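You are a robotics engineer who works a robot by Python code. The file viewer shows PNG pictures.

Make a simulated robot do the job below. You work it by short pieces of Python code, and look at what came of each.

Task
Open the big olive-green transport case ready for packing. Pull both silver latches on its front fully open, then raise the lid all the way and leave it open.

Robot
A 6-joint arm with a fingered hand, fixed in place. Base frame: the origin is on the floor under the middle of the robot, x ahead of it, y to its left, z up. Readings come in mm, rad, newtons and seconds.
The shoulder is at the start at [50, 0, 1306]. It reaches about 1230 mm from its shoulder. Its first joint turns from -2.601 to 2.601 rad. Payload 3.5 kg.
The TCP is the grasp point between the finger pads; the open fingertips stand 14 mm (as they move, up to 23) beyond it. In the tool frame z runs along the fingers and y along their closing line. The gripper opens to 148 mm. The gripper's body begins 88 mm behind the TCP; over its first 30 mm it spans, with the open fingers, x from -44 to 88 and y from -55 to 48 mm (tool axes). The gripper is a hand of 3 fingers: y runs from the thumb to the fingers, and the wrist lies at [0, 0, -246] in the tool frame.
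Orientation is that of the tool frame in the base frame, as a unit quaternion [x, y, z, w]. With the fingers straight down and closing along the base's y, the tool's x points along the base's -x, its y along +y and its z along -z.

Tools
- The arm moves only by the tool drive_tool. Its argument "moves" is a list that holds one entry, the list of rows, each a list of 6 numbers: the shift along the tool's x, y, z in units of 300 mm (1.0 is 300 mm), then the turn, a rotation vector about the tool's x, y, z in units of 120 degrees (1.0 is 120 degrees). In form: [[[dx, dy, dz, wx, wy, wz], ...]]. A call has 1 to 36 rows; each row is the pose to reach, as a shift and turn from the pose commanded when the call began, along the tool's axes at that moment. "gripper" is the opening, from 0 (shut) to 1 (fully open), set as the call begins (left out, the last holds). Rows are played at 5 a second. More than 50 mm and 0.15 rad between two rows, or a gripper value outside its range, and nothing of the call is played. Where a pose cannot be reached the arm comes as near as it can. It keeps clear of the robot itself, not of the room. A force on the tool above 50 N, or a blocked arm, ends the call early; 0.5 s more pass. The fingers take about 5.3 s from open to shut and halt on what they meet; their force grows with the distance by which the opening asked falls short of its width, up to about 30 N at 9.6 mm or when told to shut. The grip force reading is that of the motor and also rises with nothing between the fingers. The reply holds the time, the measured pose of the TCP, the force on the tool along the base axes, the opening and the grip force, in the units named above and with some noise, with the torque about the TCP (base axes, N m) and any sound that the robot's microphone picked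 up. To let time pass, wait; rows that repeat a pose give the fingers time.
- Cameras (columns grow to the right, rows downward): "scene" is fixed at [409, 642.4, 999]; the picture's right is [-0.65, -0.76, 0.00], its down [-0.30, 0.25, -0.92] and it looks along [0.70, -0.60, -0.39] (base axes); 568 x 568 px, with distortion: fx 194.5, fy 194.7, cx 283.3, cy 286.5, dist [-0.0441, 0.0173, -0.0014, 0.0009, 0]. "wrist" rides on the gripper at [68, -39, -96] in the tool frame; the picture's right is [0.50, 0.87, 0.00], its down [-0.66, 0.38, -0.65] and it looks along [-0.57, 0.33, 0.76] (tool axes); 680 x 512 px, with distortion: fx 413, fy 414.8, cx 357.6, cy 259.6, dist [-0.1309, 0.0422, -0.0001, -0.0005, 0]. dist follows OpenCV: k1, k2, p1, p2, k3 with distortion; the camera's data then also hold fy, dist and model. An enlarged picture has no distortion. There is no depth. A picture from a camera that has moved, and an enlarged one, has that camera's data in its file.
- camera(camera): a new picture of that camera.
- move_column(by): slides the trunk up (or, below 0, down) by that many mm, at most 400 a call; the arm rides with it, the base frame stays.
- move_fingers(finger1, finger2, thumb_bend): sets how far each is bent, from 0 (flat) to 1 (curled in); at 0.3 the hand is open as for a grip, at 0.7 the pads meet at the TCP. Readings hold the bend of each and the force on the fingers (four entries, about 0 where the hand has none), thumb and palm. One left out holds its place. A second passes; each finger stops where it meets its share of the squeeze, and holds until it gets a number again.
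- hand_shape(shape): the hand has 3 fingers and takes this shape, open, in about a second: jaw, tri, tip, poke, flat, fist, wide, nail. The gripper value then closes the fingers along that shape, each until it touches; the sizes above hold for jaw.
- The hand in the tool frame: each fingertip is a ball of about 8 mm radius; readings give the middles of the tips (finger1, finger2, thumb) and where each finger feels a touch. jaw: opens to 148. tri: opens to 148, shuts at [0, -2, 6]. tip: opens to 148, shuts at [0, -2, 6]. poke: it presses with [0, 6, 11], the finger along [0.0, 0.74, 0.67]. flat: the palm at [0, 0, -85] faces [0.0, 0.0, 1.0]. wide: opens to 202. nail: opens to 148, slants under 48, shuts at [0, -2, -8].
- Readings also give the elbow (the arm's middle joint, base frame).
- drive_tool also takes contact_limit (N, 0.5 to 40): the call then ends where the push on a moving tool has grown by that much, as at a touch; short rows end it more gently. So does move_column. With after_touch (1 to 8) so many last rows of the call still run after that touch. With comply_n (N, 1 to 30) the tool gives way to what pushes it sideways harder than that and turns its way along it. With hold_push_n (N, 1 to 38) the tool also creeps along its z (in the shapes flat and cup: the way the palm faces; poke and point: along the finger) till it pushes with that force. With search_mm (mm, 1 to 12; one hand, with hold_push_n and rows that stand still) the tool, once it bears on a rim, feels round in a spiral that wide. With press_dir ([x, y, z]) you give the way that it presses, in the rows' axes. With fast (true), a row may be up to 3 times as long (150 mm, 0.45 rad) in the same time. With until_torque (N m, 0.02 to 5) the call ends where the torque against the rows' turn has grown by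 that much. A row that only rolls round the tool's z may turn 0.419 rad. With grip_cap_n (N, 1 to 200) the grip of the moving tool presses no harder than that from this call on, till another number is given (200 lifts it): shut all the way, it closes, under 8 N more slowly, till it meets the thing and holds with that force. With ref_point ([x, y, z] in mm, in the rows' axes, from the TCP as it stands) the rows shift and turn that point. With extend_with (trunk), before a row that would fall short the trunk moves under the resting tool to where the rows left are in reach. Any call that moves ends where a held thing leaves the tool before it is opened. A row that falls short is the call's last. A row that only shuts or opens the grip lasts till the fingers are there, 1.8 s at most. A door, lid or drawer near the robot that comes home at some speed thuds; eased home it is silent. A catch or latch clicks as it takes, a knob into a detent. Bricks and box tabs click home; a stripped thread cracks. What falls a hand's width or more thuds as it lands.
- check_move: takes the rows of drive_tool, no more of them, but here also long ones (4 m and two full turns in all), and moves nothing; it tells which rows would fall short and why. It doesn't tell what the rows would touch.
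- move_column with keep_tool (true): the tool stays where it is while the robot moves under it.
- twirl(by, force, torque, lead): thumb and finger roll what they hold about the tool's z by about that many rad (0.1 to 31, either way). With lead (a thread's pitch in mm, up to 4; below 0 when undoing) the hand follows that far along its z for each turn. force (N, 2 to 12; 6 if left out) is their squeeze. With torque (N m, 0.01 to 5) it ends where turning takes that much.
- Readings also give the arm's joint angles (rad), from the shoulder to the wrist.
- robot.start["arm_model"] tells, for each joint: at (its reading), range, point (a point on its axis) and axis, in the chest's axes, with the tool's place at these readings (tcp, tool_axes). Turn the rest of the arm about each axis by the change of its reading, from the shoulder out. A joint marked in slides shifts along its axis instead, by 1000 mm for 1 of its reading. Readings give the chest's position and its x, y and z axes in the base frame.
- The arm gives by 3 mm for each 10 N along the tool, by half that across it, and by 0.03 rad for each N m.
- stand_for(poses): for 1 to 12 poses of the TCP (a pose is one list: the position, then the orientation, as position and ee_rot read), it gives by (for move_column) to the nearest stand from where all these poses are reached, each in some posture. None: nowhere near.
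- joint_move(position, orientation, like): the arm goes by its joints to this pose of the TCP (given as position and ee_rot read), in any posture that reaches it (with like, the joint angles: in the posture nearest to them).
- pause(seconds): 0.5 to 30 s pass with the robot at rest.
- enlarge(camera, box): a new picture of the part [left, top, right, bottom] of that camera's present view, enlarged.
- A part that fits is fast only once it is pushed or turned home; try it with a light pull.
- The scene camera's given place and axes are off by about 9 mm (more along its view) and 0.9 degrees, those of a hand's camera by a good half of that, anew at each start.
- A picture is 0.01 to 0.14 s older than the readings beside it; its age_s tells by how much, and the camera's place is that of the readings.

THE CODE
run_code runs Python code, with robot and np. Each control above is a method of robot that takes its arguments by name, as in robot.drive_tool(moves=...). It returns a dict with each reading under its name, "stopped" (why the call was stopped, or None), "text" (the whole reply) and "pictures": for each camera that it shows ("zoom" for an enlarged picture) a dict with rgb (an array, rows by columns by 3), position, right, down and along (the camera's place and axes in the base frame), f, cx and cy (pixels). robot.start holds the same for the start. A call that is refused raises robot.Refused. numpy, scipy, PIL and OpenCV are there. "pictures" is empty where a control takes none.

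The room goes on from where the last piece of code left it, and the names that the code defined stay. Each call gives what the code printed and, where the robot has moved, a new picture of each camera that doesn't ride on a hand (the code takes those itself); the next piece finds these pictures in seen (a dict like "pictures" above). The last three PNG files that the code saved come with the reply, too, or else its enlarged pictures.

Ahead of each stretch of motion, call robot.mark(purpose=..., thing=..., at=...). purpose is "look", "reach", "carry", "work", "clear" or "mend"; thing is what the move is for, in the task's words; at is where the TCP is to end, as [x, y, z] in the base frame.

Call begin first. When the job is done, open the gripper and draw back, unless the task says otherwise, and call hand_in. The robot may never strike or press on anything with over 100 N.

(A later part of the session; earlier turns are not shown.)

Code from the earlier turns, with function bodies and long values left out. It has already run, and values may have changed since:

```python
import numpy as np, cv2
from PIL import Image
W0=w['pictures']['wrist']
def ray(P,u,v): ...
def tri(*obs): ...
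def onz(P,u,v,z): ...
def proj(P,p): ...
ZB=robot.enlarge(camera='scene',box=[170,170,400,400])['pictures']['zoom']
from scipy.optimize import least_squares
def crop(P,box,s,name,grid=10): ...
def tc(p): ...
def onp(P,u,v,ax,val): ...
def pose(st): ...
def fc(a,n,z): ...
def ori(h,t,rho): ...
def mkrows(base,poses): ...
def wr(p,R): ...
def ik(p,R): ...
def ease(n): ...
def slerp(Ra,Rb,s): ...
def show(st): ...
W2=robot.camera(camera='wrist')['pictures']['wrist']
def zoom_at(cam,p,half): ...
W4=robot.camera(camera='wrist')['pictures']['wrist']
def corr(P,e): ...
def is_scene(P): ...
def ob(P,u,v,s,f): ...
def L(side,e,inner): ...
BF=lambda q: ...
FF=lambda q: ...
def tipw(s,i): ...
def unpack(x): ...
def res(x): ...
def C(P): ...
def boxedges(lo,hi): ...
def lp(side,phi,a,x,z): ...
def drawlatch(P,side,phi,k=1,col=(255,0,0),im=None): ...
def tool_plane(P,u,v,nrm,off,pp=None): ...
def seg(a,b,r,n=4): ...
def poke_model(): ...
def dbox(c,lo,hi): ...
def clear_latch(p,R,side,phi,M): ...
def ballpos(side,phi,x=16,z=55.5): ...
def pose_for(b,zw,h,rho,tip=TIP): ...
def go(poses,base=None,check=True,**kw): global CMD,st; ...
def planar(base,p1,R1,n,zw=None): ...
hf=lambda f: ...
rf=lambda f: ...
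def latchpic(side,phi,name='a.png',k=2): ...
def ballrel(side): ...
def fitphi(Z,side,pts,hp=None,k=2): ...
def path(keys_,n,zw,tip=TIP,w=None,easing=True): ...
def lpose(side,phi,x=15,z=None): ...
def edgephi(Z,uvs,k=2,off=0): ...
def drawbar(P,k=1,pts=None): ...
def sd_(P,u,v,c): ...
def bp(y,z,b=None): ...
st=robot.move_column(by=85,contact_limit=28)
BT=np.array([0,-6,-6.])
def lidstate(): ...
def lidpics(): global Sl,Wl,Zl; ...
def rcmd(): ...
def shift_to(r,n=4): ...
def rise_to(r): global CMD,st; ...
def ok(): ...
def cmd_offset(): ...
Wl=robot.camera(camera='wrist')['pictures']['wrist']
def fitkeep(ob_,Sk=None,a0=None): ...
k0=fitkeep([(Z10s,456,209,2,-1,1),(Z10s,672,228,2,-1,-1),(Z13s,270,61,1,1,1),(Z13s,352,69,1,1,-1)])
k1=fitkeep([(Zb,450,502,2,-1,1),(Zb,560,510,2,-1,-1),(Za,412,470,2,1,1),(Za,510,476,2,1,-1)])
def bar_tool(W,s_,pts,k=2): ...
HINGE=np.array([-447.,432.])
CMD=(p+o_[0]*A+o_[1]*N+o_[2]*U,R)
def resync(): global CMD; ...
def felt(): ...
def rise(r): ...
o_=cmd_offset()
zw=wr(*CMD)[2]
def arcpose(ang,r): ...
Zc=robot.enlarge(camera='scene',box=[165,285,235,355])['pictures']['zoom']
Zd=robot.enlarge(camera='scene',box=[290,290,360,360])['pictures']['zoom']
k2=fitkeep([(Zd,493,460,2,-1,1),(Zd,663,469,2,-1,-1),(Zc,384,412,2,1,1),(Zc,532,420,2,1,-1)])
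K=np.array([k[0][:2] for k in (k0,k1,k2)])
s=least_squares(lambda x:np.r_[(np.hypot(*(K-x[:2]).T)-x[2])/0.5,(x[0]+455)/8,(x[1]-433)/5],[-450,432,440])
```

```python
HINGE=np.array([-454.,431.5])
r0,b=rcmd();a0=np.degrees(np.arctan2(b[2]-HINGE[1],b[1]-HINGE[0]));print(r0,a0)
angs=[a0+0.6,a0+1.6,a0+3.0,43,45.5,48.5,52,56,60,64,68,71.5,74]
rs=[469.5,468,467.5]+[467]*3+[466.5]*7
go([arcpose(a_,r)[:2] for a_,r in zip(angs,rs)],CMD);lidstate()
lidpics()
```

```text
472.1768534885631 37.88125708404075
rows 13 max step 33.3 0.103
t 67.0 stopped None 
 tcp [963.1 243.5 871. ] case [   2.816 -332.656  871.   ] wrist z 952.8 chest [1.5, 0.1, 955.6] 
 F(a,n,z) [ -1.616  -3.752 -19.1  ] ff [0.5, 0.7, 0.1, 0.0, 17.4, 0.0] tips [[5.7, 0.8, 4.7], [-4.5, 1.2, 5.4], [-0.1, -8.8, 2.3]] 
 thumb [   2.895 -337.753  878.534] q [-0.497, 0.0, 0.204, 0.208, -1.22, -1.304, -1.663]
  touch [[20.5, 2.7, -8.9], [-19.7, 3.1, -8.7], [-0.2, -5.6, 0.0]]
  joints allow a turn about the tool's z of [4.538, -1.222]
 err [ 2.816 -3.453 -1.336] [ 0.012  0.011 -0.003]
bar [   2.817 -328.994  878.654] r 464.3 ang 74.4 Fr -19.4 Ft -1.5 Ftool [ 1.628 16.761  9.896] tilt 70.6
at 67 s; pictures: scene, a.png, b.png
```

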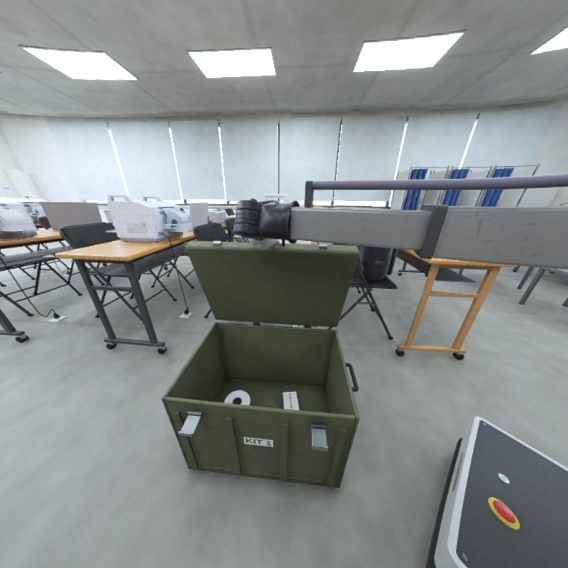

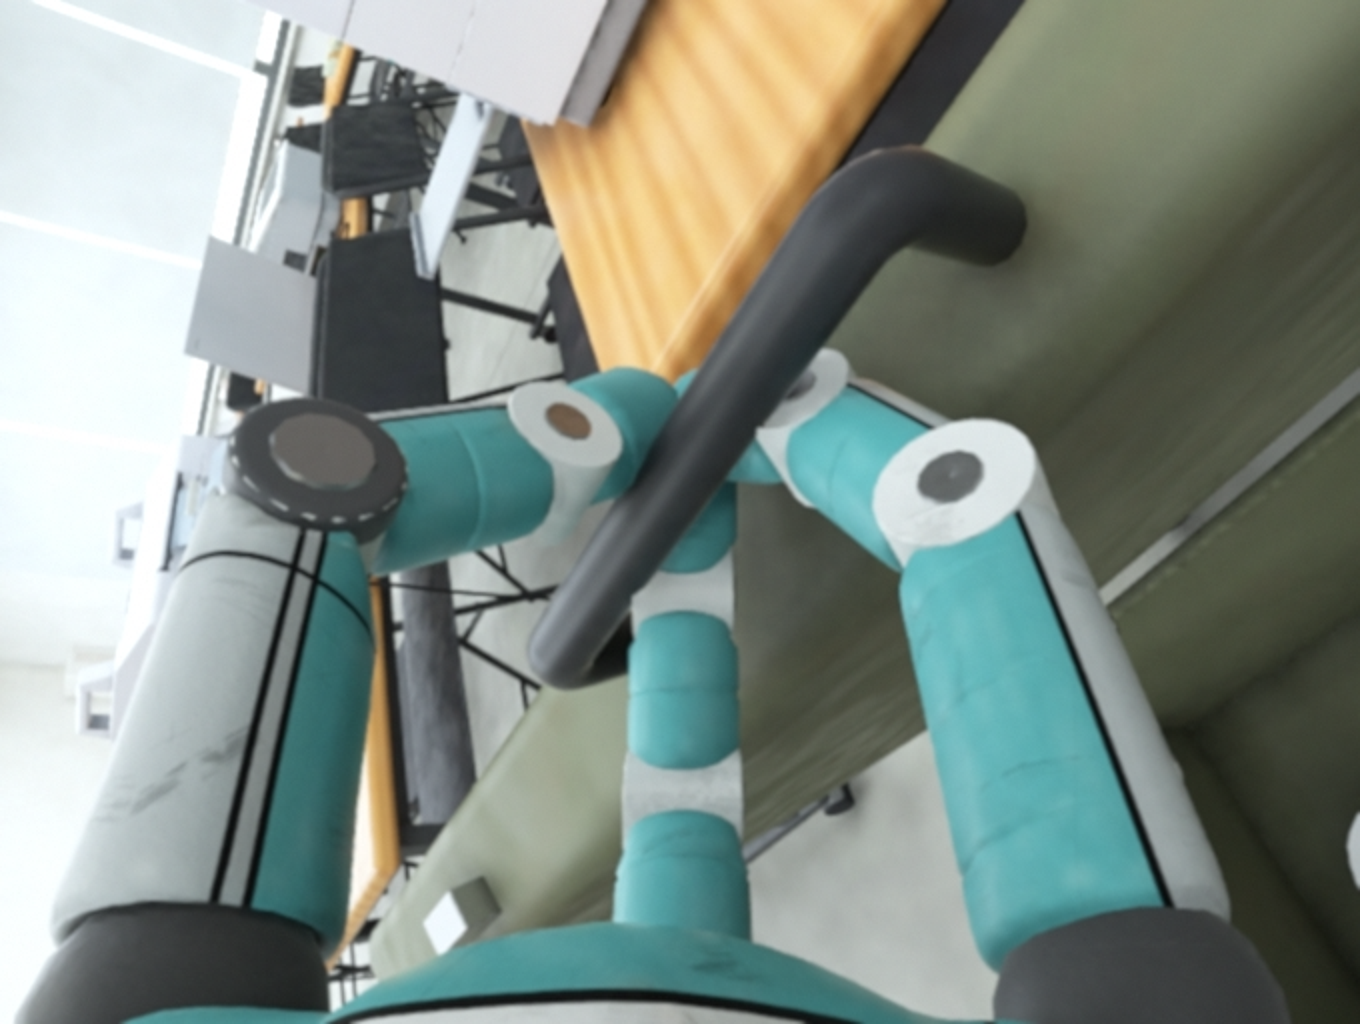

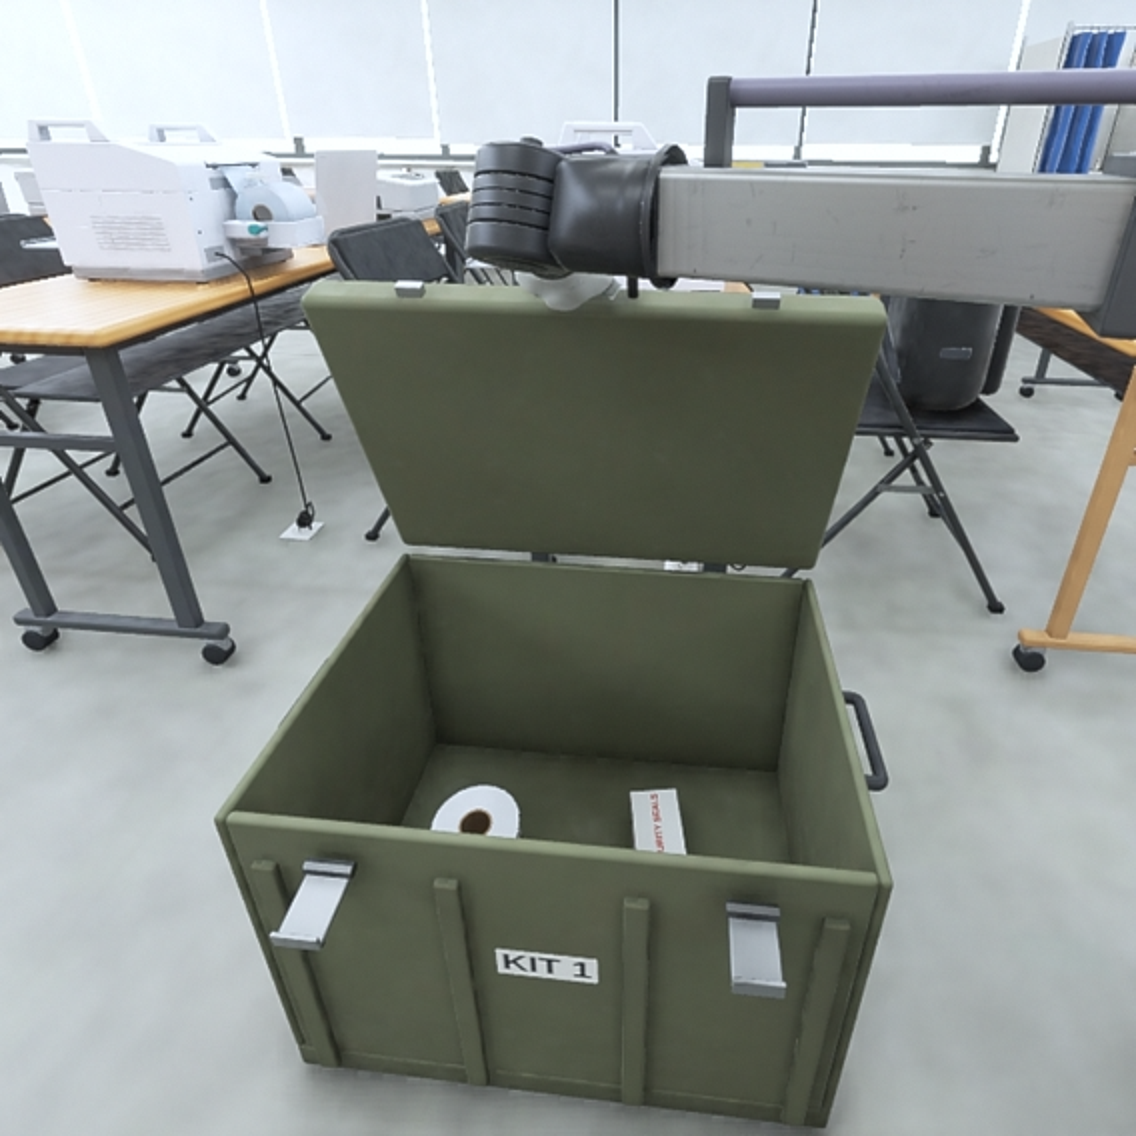

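```python
print(cmd_offset(),tc(CMD[0])-tc(st['position']))
angs=[75.5,78,81.5,85,88.5,91.5,94,95.5]
rs=[465,464.3]+[464]*6
go([arcpose(a_,r)[:2] for a_,r in zip(angs,rs)],CMD);lidstate()
lidpics()
```

```text
[-2.396  2.475  0.571] [-2.816  3.453  1.336]
rows 8 max step 28.5 0.02
t 69.1 stopped None 
 tcp [1083.3  118.8  887.2] case [   0.132 -505.835  887.2  ] wrist z 951.5 chest [0.7, 0.7, 951.8] 
 F(a,n,z) [ 1.343  0.075 -3.   ] ff [1.3, 0.9, 0.0, 0.0, 0.0, 0.0] tips [[5.2, 0.2, 3.7], [-4.5, -0.7, 4.4], [-0.3, -9.9, 2.2]] 
 thumb [   0.452 -510.545  896.181] q [-0.321, 0.0, 0.234, 0.237, -1.276, -1.124, -1.703]
  touch [[20.4, 1.1, -11.9], [-19.7, 1.3, -10.2], None]
  joints allow a turn about the tool's z of [4.712, -1.222]
 err [ 0.132 -3.141  1.197] [-0.001  0.001  0.002]
bar [   0.132 -501.611  894.559] r 465.5 ang 95.9 Fr -3.0 Ft 0.2 Ftool [-1.347  2.913  0.714] tilt 74.9
at 69 s; pictures: scene, a.png, b.png
```

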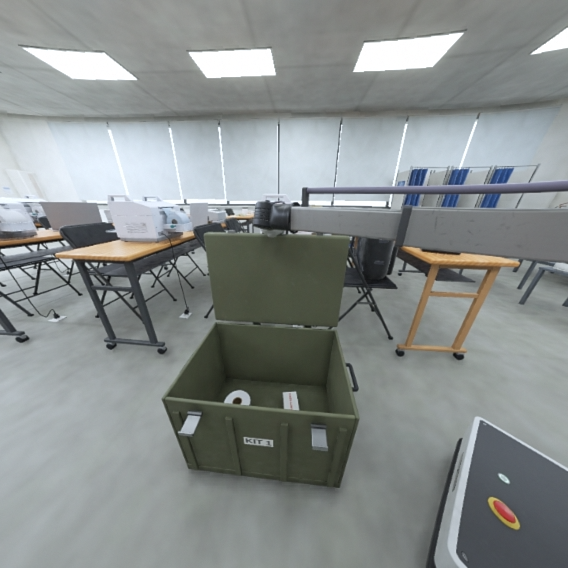

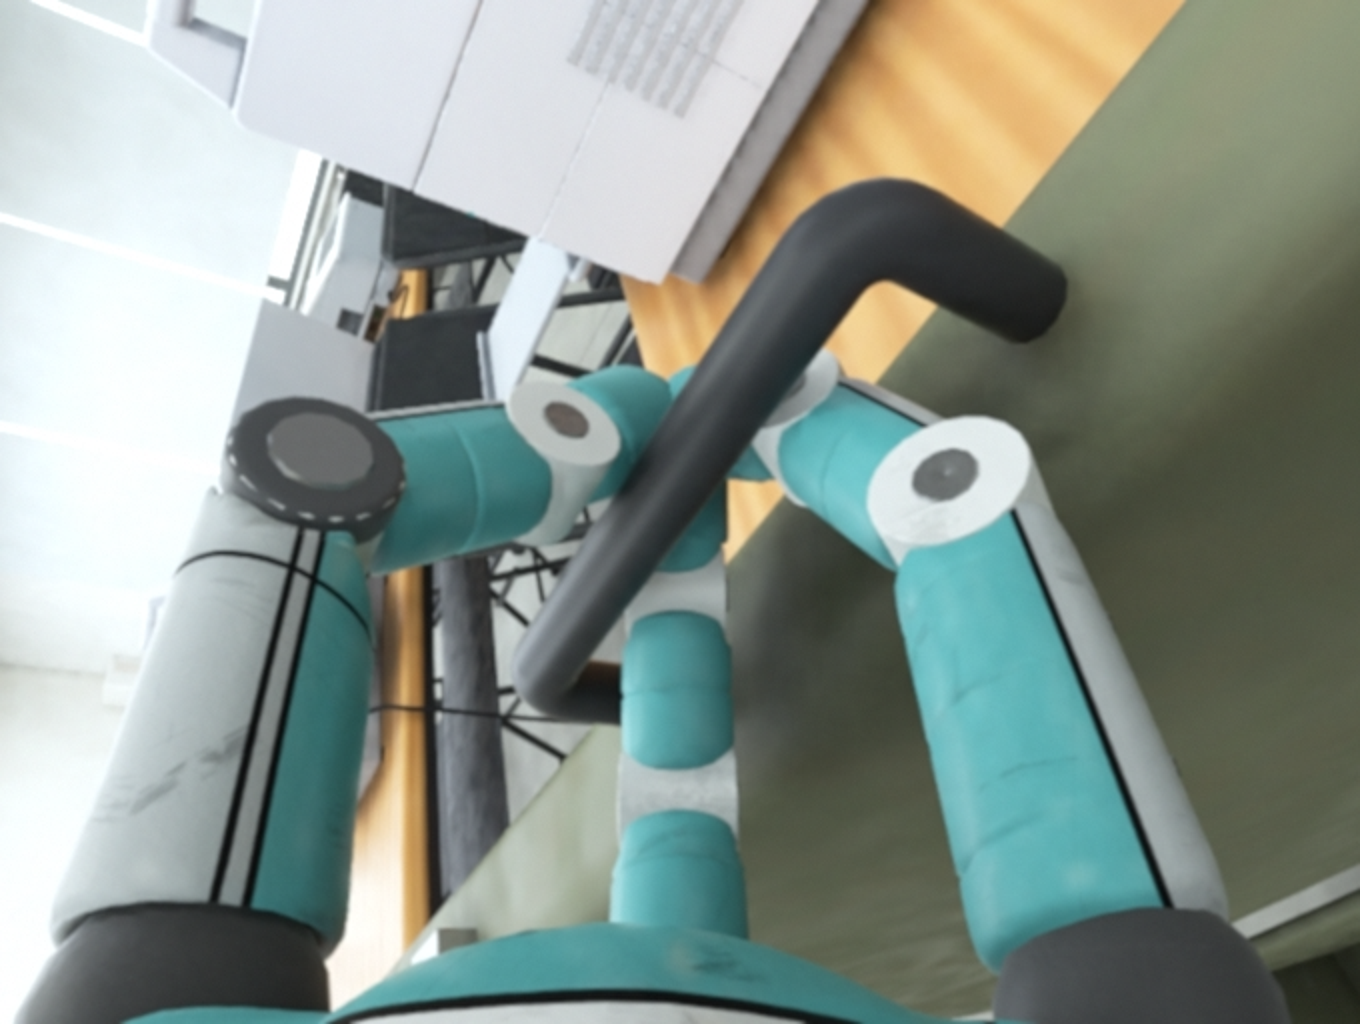

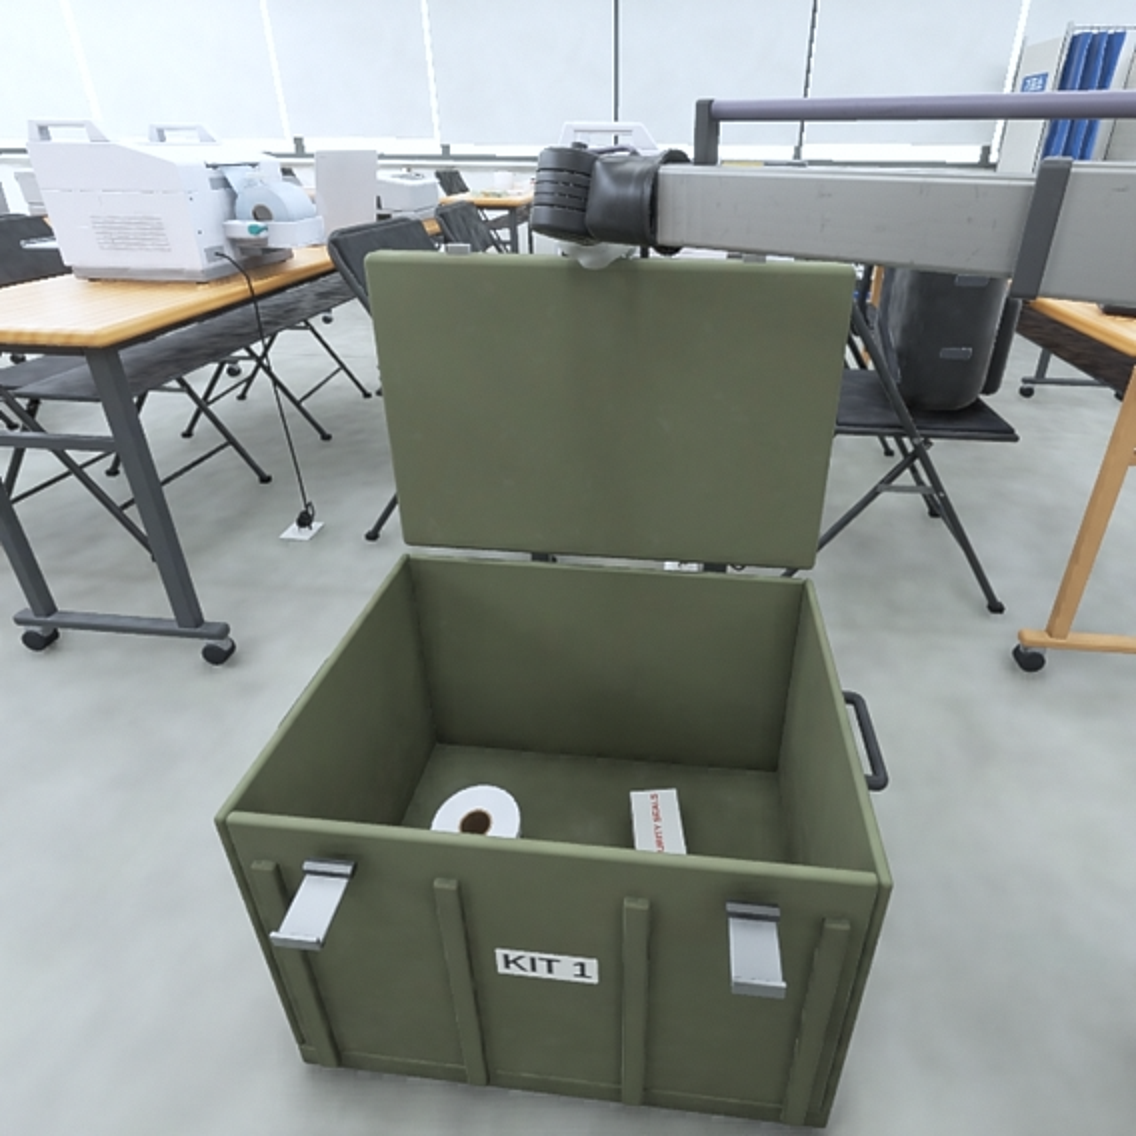

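```python
print('table corner',tri((C(W0),214,345),(C(W2),355,140),(C(ZB),171,227),(C(W4),105,303)), tc(tri((C(W0),214,345),(C(W2),355,140),(C(ZB),171,227),(C(W4),105,303))[0]))
print('table near',onp(C(ZB),381,232,2,712),onp(C(ZB),171,224,2,712))
angs=np.arange(97,112.1,1.5)
go([arcpose(a_,464.5)[:2] for a_ in angs],CMD,contact_limit=5);lidstate();print(st['text'])
lidpics()
```

```text
table corner (array([1300.2,  198.6,  699.2]), [8.4, 2.3, 3.6, 8.1]) [ 210.209 -602.175  699.2  ]
table near [-234.1 -590.5  712. ] [ 203.5 -591.7  712. ]
rows 11 max step 12.1 0.02
t 72.5 stopped stopped in row 6: the force on the tool changed by as much as was asked; the commanded pose now lies on the row's line, as far along as the tool got 
 tcp [1129.   75.  876.] case [   1.658 -569.117  876.   ] wrist z 951.0 chest [0.6, 0.5, 951.8] 
 F(a,n,z) [-1.619 -2.621 -2.3  ] ff [1.2, 0.9, 0.0, 0.0, 0.0, 0.1] tips [[5.2, 0.2, 3.7], [-4.8, -1.6, 4.8], [-0.3, -9.9, 2.2]] 
 thumb [   1.954 -574.232  884.757] q [-0.258, 0.0, 0.251, 0.253, -1.215, -1.073, -1.744]
  touch [[20.5, 0.8, -10.0], [-18.2, 0.7, -11.1], None]
  joints allow a turn about the tool's z of [4.712, -1.222]
  stopped in row 6 the force on the tool changed by as much as was asked; the commanded pose now lies on the row's line, as far along as the tool got
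 err [ 1.658 62.07  21.689] [-0.064 -0.064 -0.   ]
bar [   1.655 -565.233  883.544] r 465.5 ang 103.8 Fr -1.6 Ft 3.1 Ftool [1.62  1.39  3.198] tilt 72.2
time_s: 72.5
position: [1129.0, 75.0, 876.0]
ee_rot: [-0.308, 0.747, -0.545, 0.225]
wrist_force: [0.7, -3.0, -2.3]
moment: [0.0, -0.04, 0.03]
width: 7.4
grip_force: 30.6
shape: jaw
bend: [0.72, 0.72, 0.66]
finger forces: [1.2, 0.9, 0.0, 0.0, 0.0, 0.1]
fingertips: [[5.2, 0.2, 3.7], [-4.8, -1.6, 4.8], [-0.3, -9.9, 2.2]]
touch: [[20.5, 0.8, -10.0], [-18.2, 0.7, -11.1], -]
joint angles: [-0.258, 0.0, 0.251, 0.253, -1.215, -1.073, -1.744]
elbow: [867.0, 216.1, 955.0]
joints allow a turn about the tool's z of: [4.712, -1.222]
trunk travel left (down, up): [-467.0, 503.0]
chest position: [0.6, 0.5, 951.8]
chest axes: [[1.0, -0.0001, -0.0003], [0.0001, 1.0, 0.0], [0.0003, 0.0, 1.0]]
stopped in row 6: the force on the tool changed by as much as was asked; the commanded pose now lies on the row's line, as far along as the tool got
at 73 s; pictures: scene, a.png, b.png
```

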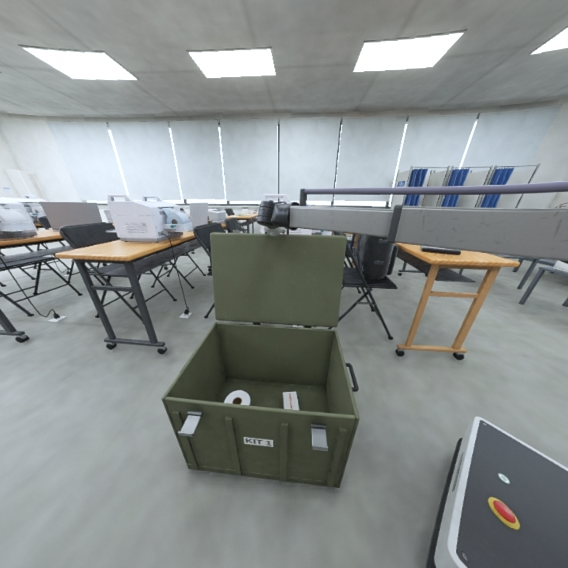

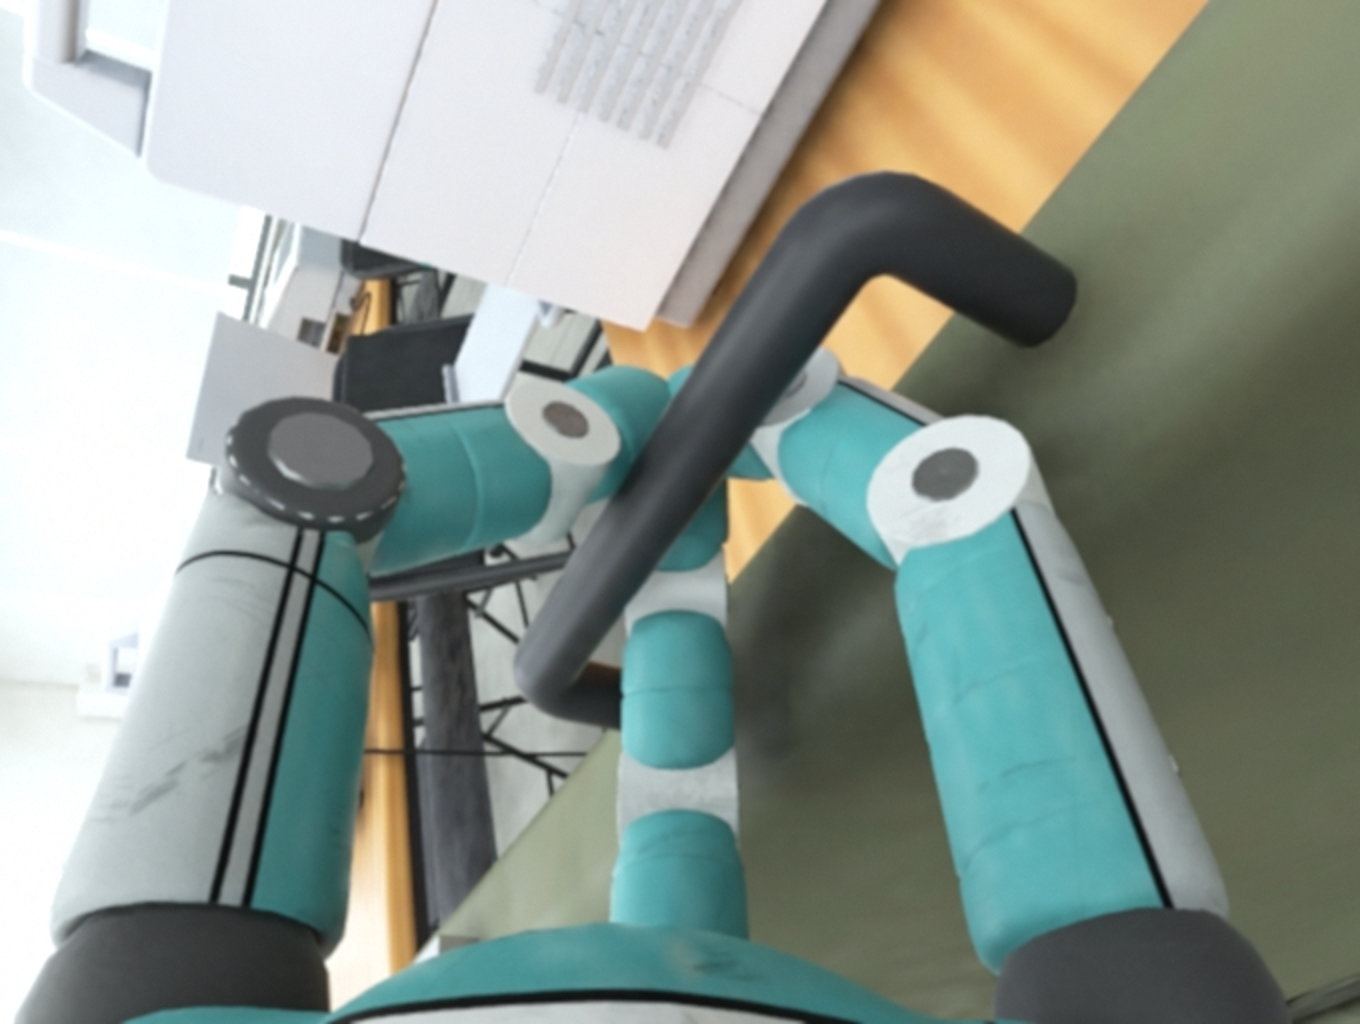

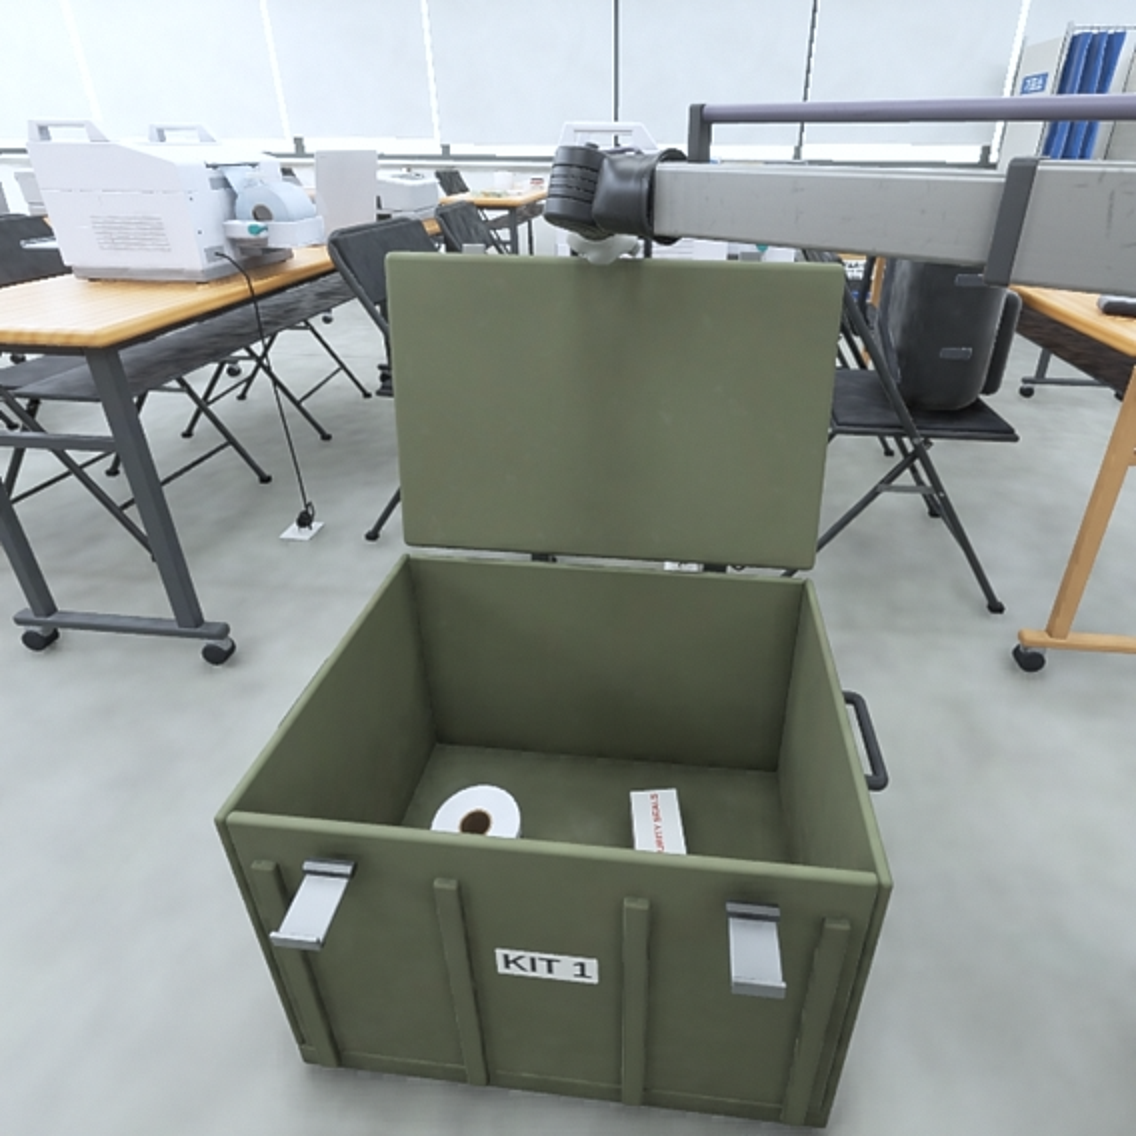

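```python
Sprev=Sl;Zp=robot.enlarge(camera='scene',box=[195,220,245,270])['pictures']['zoom']
resync();r0,b=rcmd();a0=np.degrees(np.arctan2(b[2]-HINGE[1],b[1]-HINGE[0]));print(r0,a0);zw=wr(*CMD)[2]
angs=a0+np.arange(1,8)*1.0
go([arcpose(a_,465)[:2] for a_ in angs],CMD,contact_limit=9);lidstate()
lidpics()
Zq=robot.enlarge(camera='scene',box=[195,220,245,270])['pictures']['zoom'];Image.fromarray(np.hstack([Zp['rgb'],Zq['rgb']])).save('b.png')
```

```text
resync [-1.135  1.478 -1.832]
463.3972346838438 103.70061579057509
rows 7 max step 8.3 0.012
t 75.2 stopped stopped in row 7: the held thing left the tool; the commanded pose is now the measured one 
 tcp [1165.7   38.1  860.3] case [   1.666 -621.16   860.3  ] wrist z 950.5 chest [0.8, 1.1, 951.4] 
 F(a,n,z) [-0.423 -0.284 -0.8  ] ff [0.1, 0.1, 0.0, 0.0, 0.0, 0.1] tips [[4.7, -0.9, 4.0], [-4.8, -1.6, 4.8], [-0.3, -8.7, 2.2]] 
 thumb [   1.953 -626.399  867.586] q [-0.206, 0.0, 0.265, 0.269, -1.133, -1.042, -1.806]
  joints allow a turn about the tool's z of [4.712, -1.047]
  stopped in row 7 the held thing left the tool; the commanded pose is now the measured one
 err [1.666 0.582 1.607] [-0.002  0.    -0.004]
bar [   1.691 -617.779  868.083] r 466.3 ang 110.6 Fr -0.6 Ft 0.5 Ftool [0.421 0.64  0.56 ] tilt 68.5
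at 75 s; pictures: scene, a.png, b.png
```

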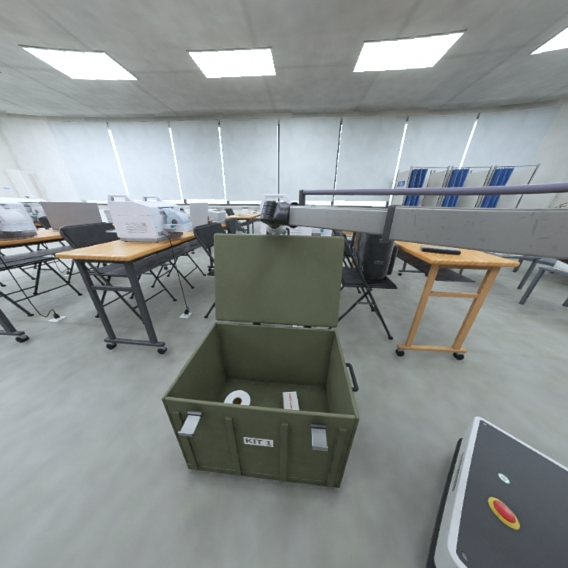

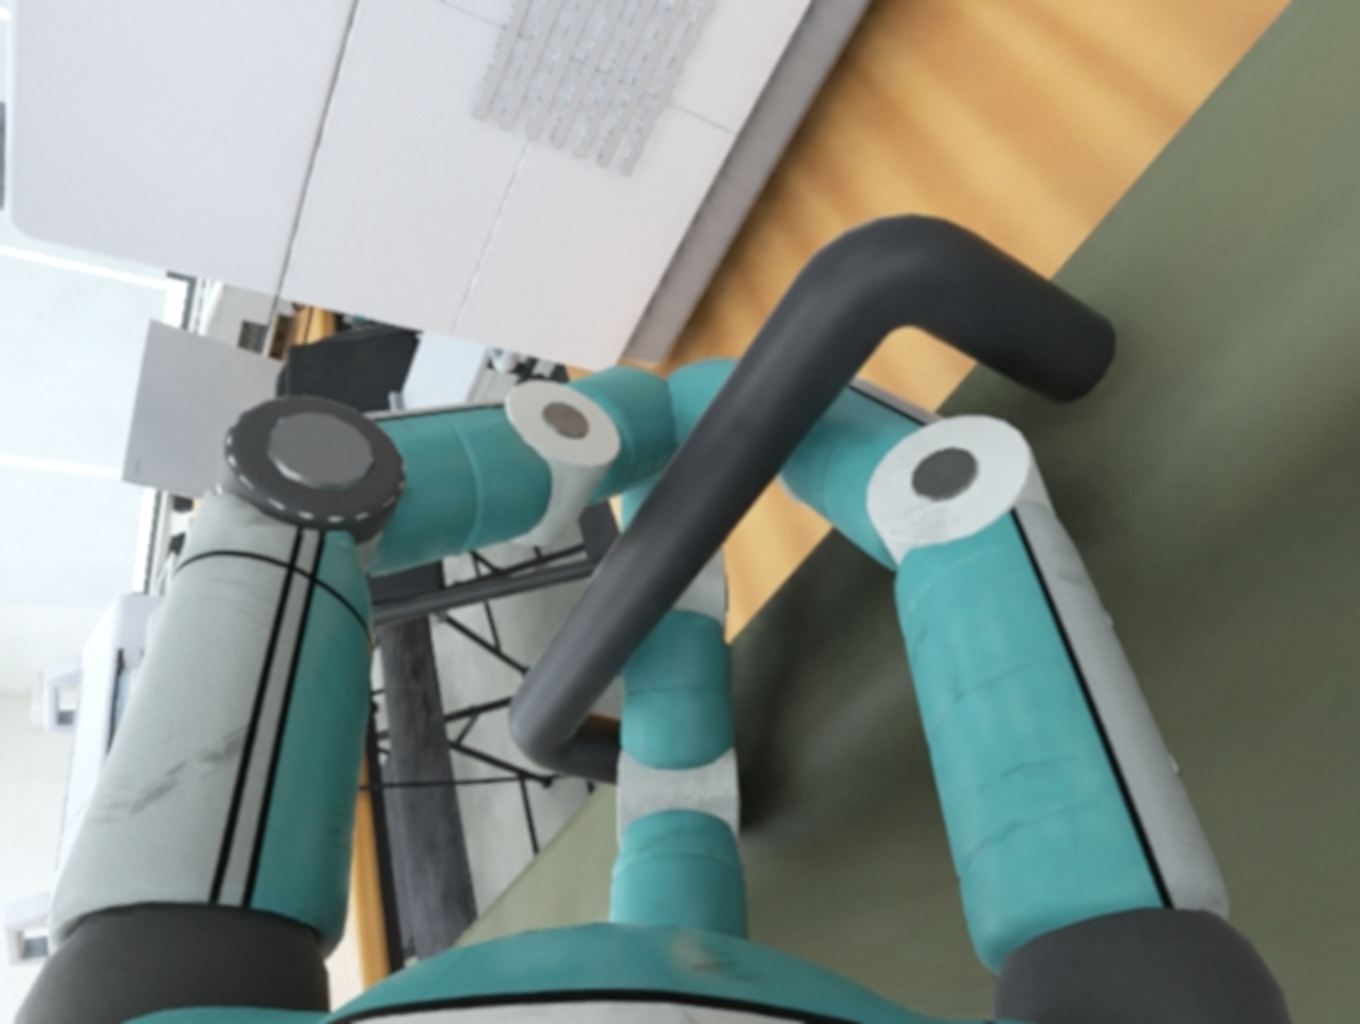

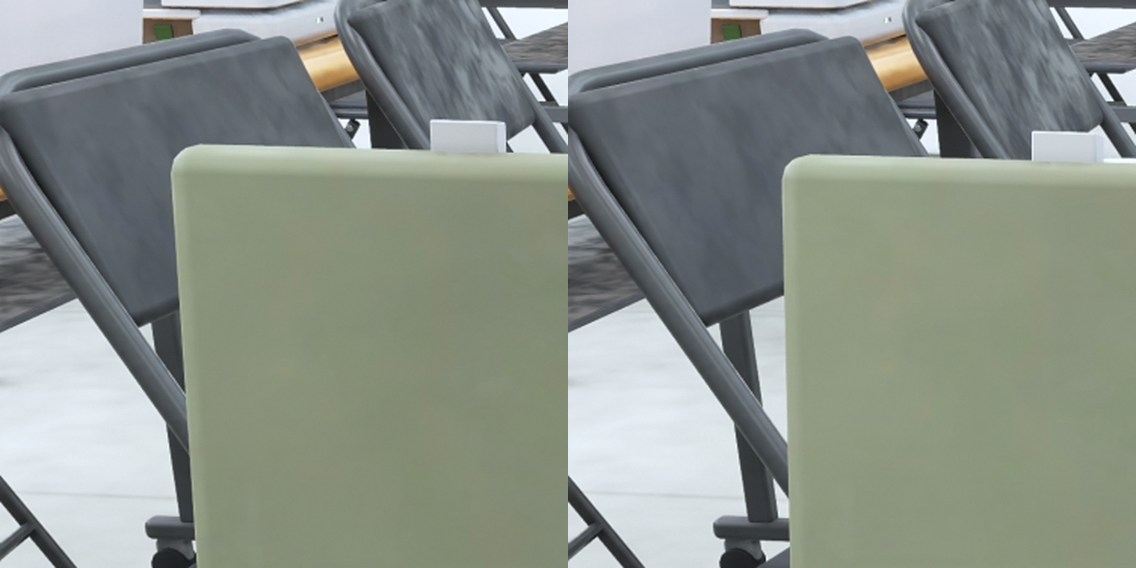

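```python
p,R=pose(st)
def sdt(u,v,c):
    o,d=ray(C(Wl),u/2,v/2);o=(R.T@(o-p))[1:];d=(R.T@d)[1:];d/=np.linalg.norm(d);w=np.array(c)-o;return abs(w[0]*d[1]-w[1]*d[0])
def rb(c): return np.hypot(*(tc(p+R@np.array([0,*c]))[1:]-HINGE))
s=least_squares(lambda c:[sdt(u,v,c)-5.8 for u,v in [(738,370),(590,580),(850,385),(640,648)]]+[rb(c)-464.8],[-3,-20]);print(s.x,s.fun)
BF_=tc(p+R@np.array([0,*s.x]));print(BF_,np.degrees(np.arctan2(BF_[2]-HINGE[1],BF_[1]-HINGE[0]))-3.1)
o,d=ray(C(Wl),1080/2,358/2);o=R.T@(o-p);d=R.T@d;print('leg base',o+d*(51.5-o[0])/d[0])
print(cmd_offset())
Zfin=robot.enlarge(camera='scene',box=[195,220,245,270])['pictures']['zoom']
```

```text
[ -3.833 -22.886] [-0.381  0.06  -0.137 -0.106 -0.085]
[   1.77  -601.276  872.26 ] 105.37654229341169
leg base [ 51.5    23.09  -22.583]
[-0.897 -2.104 -0.095]
at 75 s; pictures: scene, 203_zoom.png
```

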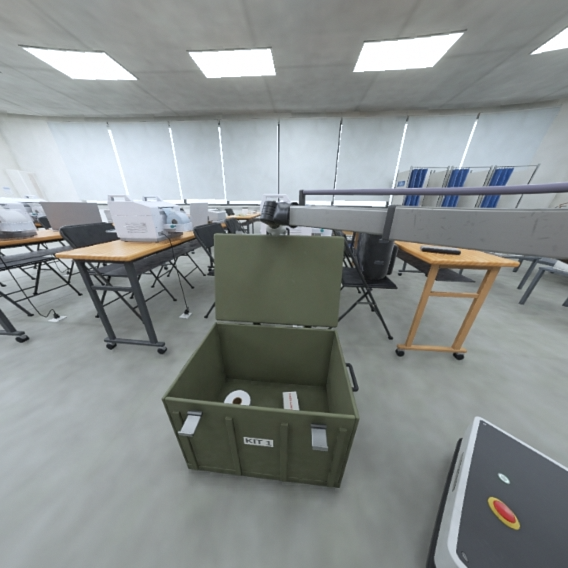

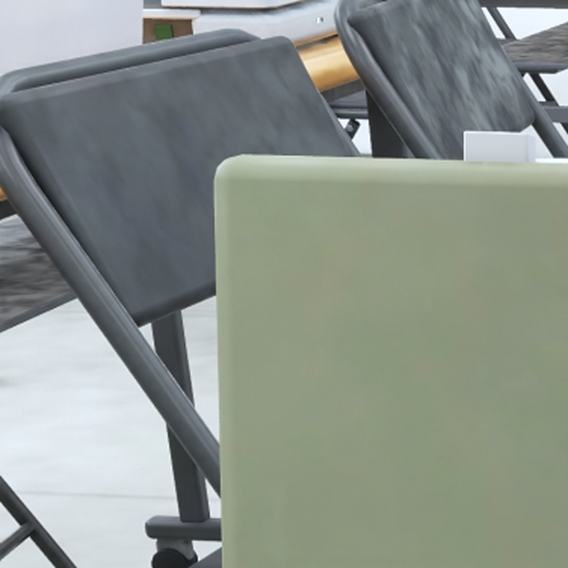

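```python
base=pose(st);zw=wr(*base)[2]
BF_=tc(base[0]+base[1]@np.array([0,-4.5,-22]));BF_[0]=0.5
robot.mark(purpose='clear',thing='case lid',at=[float(v) for v in fc(0,-330,900)])
go([bp(-4.2,-19,BF_),bp(-3,-14.5,BF_),bp(-1.8,-11,BF_),bp(-0.7,-8.5,BF_),bp(0.3,-7,BF_)],base,gripper=32/148)
print(st['width'],pose(st)[1].T@(fc(*BF_)-pose(st)[0]))
lidpics()
Zq=robot.enlarge(camera='scene',box=[195,220,245,270])['pictures']['zoom'];Image.fromarray(np.hstack([Zfin['rgb'],Zq['rgb']])).save('b.png')
```

```text
rows 5 max step 4.7 0.013
t 77.0 stopped None 
 tcp [1159.    40.4  869.7] case [  -1.463 -614.805  869.7  ] wrist z 953.9 chest [-2.5, 1.1, 950.9] 
 F(a,n,z) [  5.338 -12.076  35.1  ] ff [35.8, 30.8, 0.0, 0.0, 0.0, 0.0] tips [[13.6, 8.0, 3.8], [-16.1, 8.9, 3.5], [0.2, -24.0, 6.6]] 
 thumb [  -1.742 -629.223  889.989] q [-0.215, 0.0, 0.264, 0.267, -1.161, -1.042, -1.787]
  touch [[43.1, 19.5, -21.0], [-44.7, 20.9, -20.8], None]
  joints allow a turn about the tool's z of [4.712, -1.222]
 err [-1.963 -5.744 -0.864] [ 0.015  0.011 -0.002]
31.1 [ -1.943   1.589 -12.688]
at 77 s; pictures: scene, a.png, b.png
```

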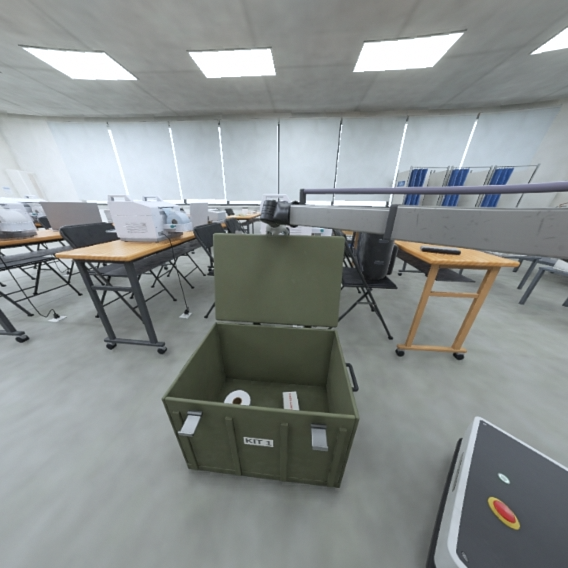

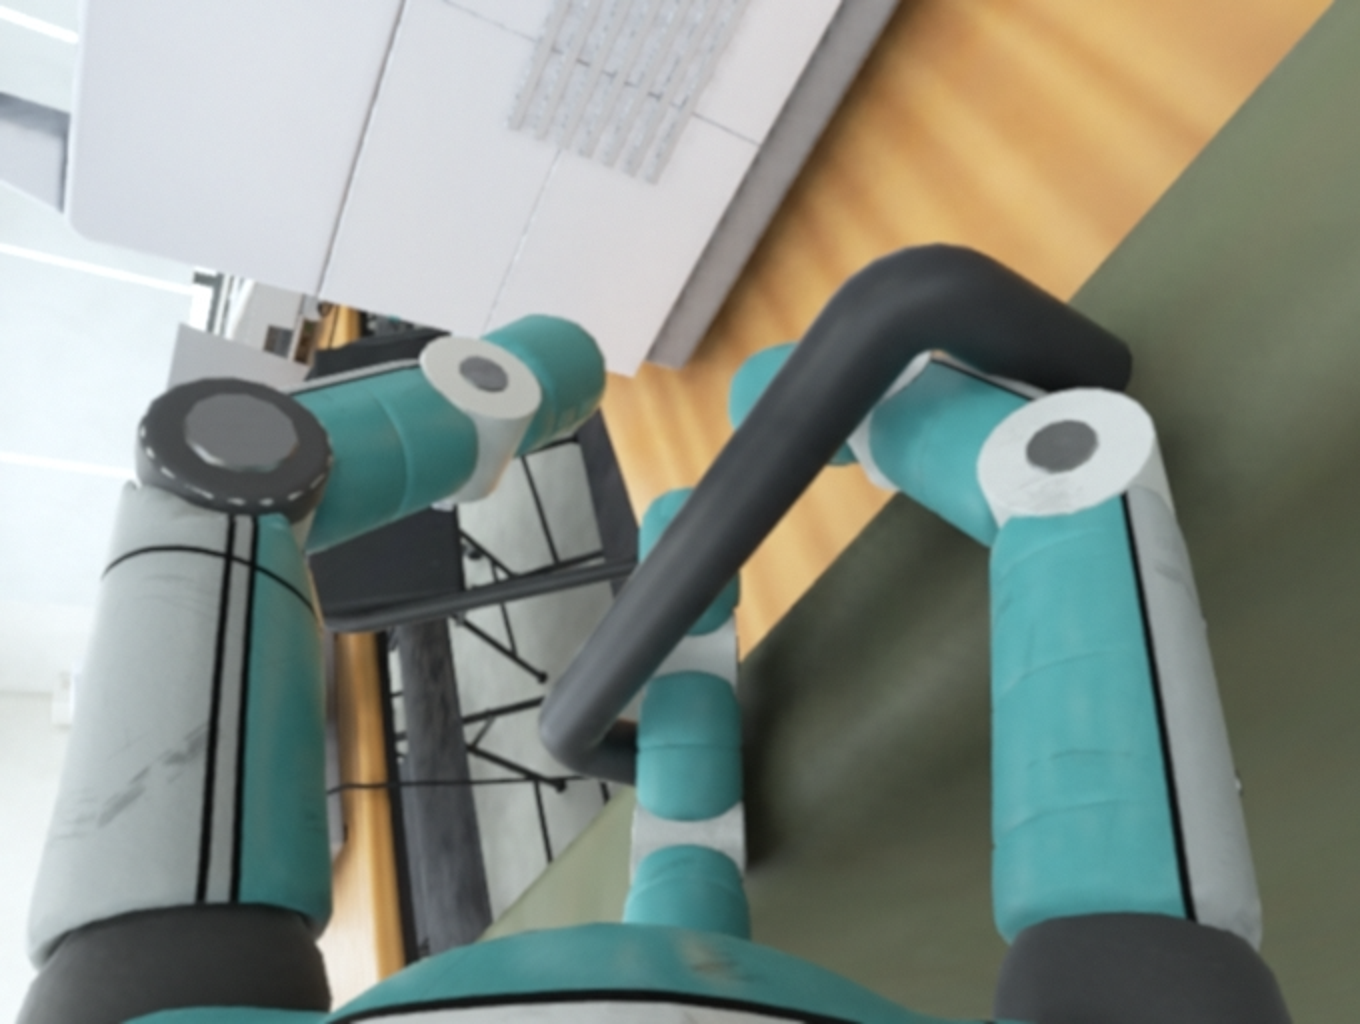

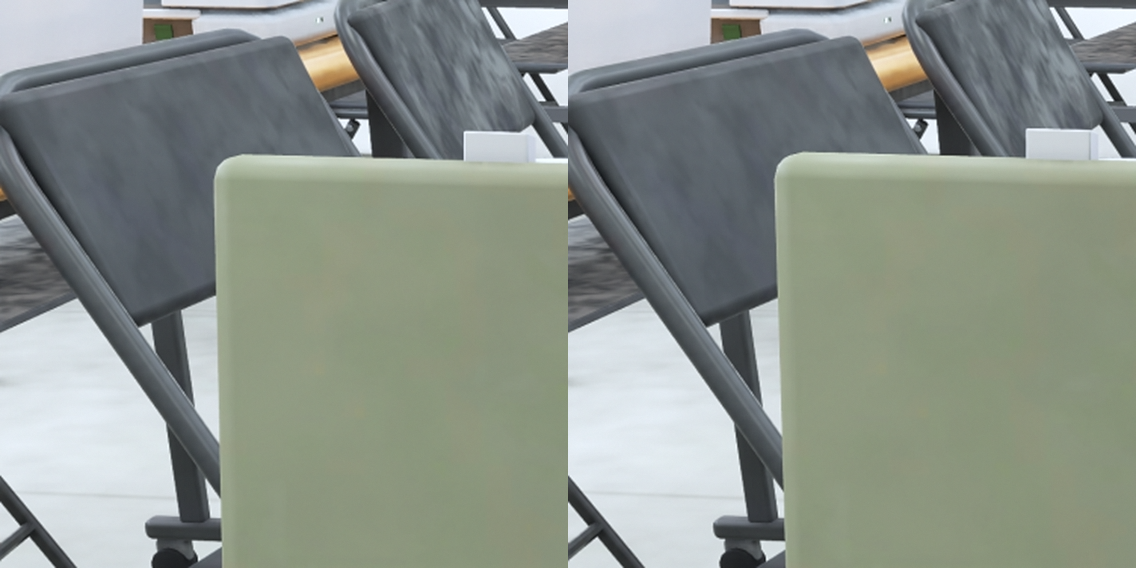

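```python
robot.mark(purpose='mend',thing='lid handle',at=[float(v) for v in bp(-2.5,-6,BF_)[0]])
go([bp(0.3,-7,BF_),bp(-1,-7,BF_),bp(-2,-6.5,BF_),bp(-2.3,-6,BF_)],CMD,gripper=17/148)
print(st['width'],pose(st)[1].T@(fc(*BF_)-pose(st)[0]))
lidpics()
Zq=robot.enlarge(camera='scene',box=[195,220,245,270])['pictures']['zoom'];Image.fromarray(np.hstack([Zfin['rgb'],Zq['rgb']])).save('b.png')
```

```text
rows 4 max step 1.3 0.005
t 78.7 stopped None 
 tcp [1155.    45.3  867.9] case [  -0.845 -608.51   867.9  ] wrist z 950.5 chest [1.4, 0.2, 950.5] 
 F(a,n,z) [ 0.283 -0.141  2.2  ] ff [1.1, 1.0, 0.0, 0.0, 0.0, 0.0] tips [[14.5, 7.8, 6.1], [-13.7, 8.7, 4.2], [0.2, -16.6, 5.9]] 
 thumb [  -1.019 -619.64   881.557] q [-0.218, 0.0, 0.26, 0.264, -1.171, -1.037, -1.78]
  touch [[38.1, 30.5, -30.8], [-37.5, 29.7, -30.4], None]
  joints allow a turn about the tool's z of [4.712, -1.222]
 err [-1.345 -1.278 -0.484] [ 0.003 -0.     0.005]
17.6 [-1.386 -2.316 -7.363]
at 79 s; pictures: scene, a.png, b.png
```

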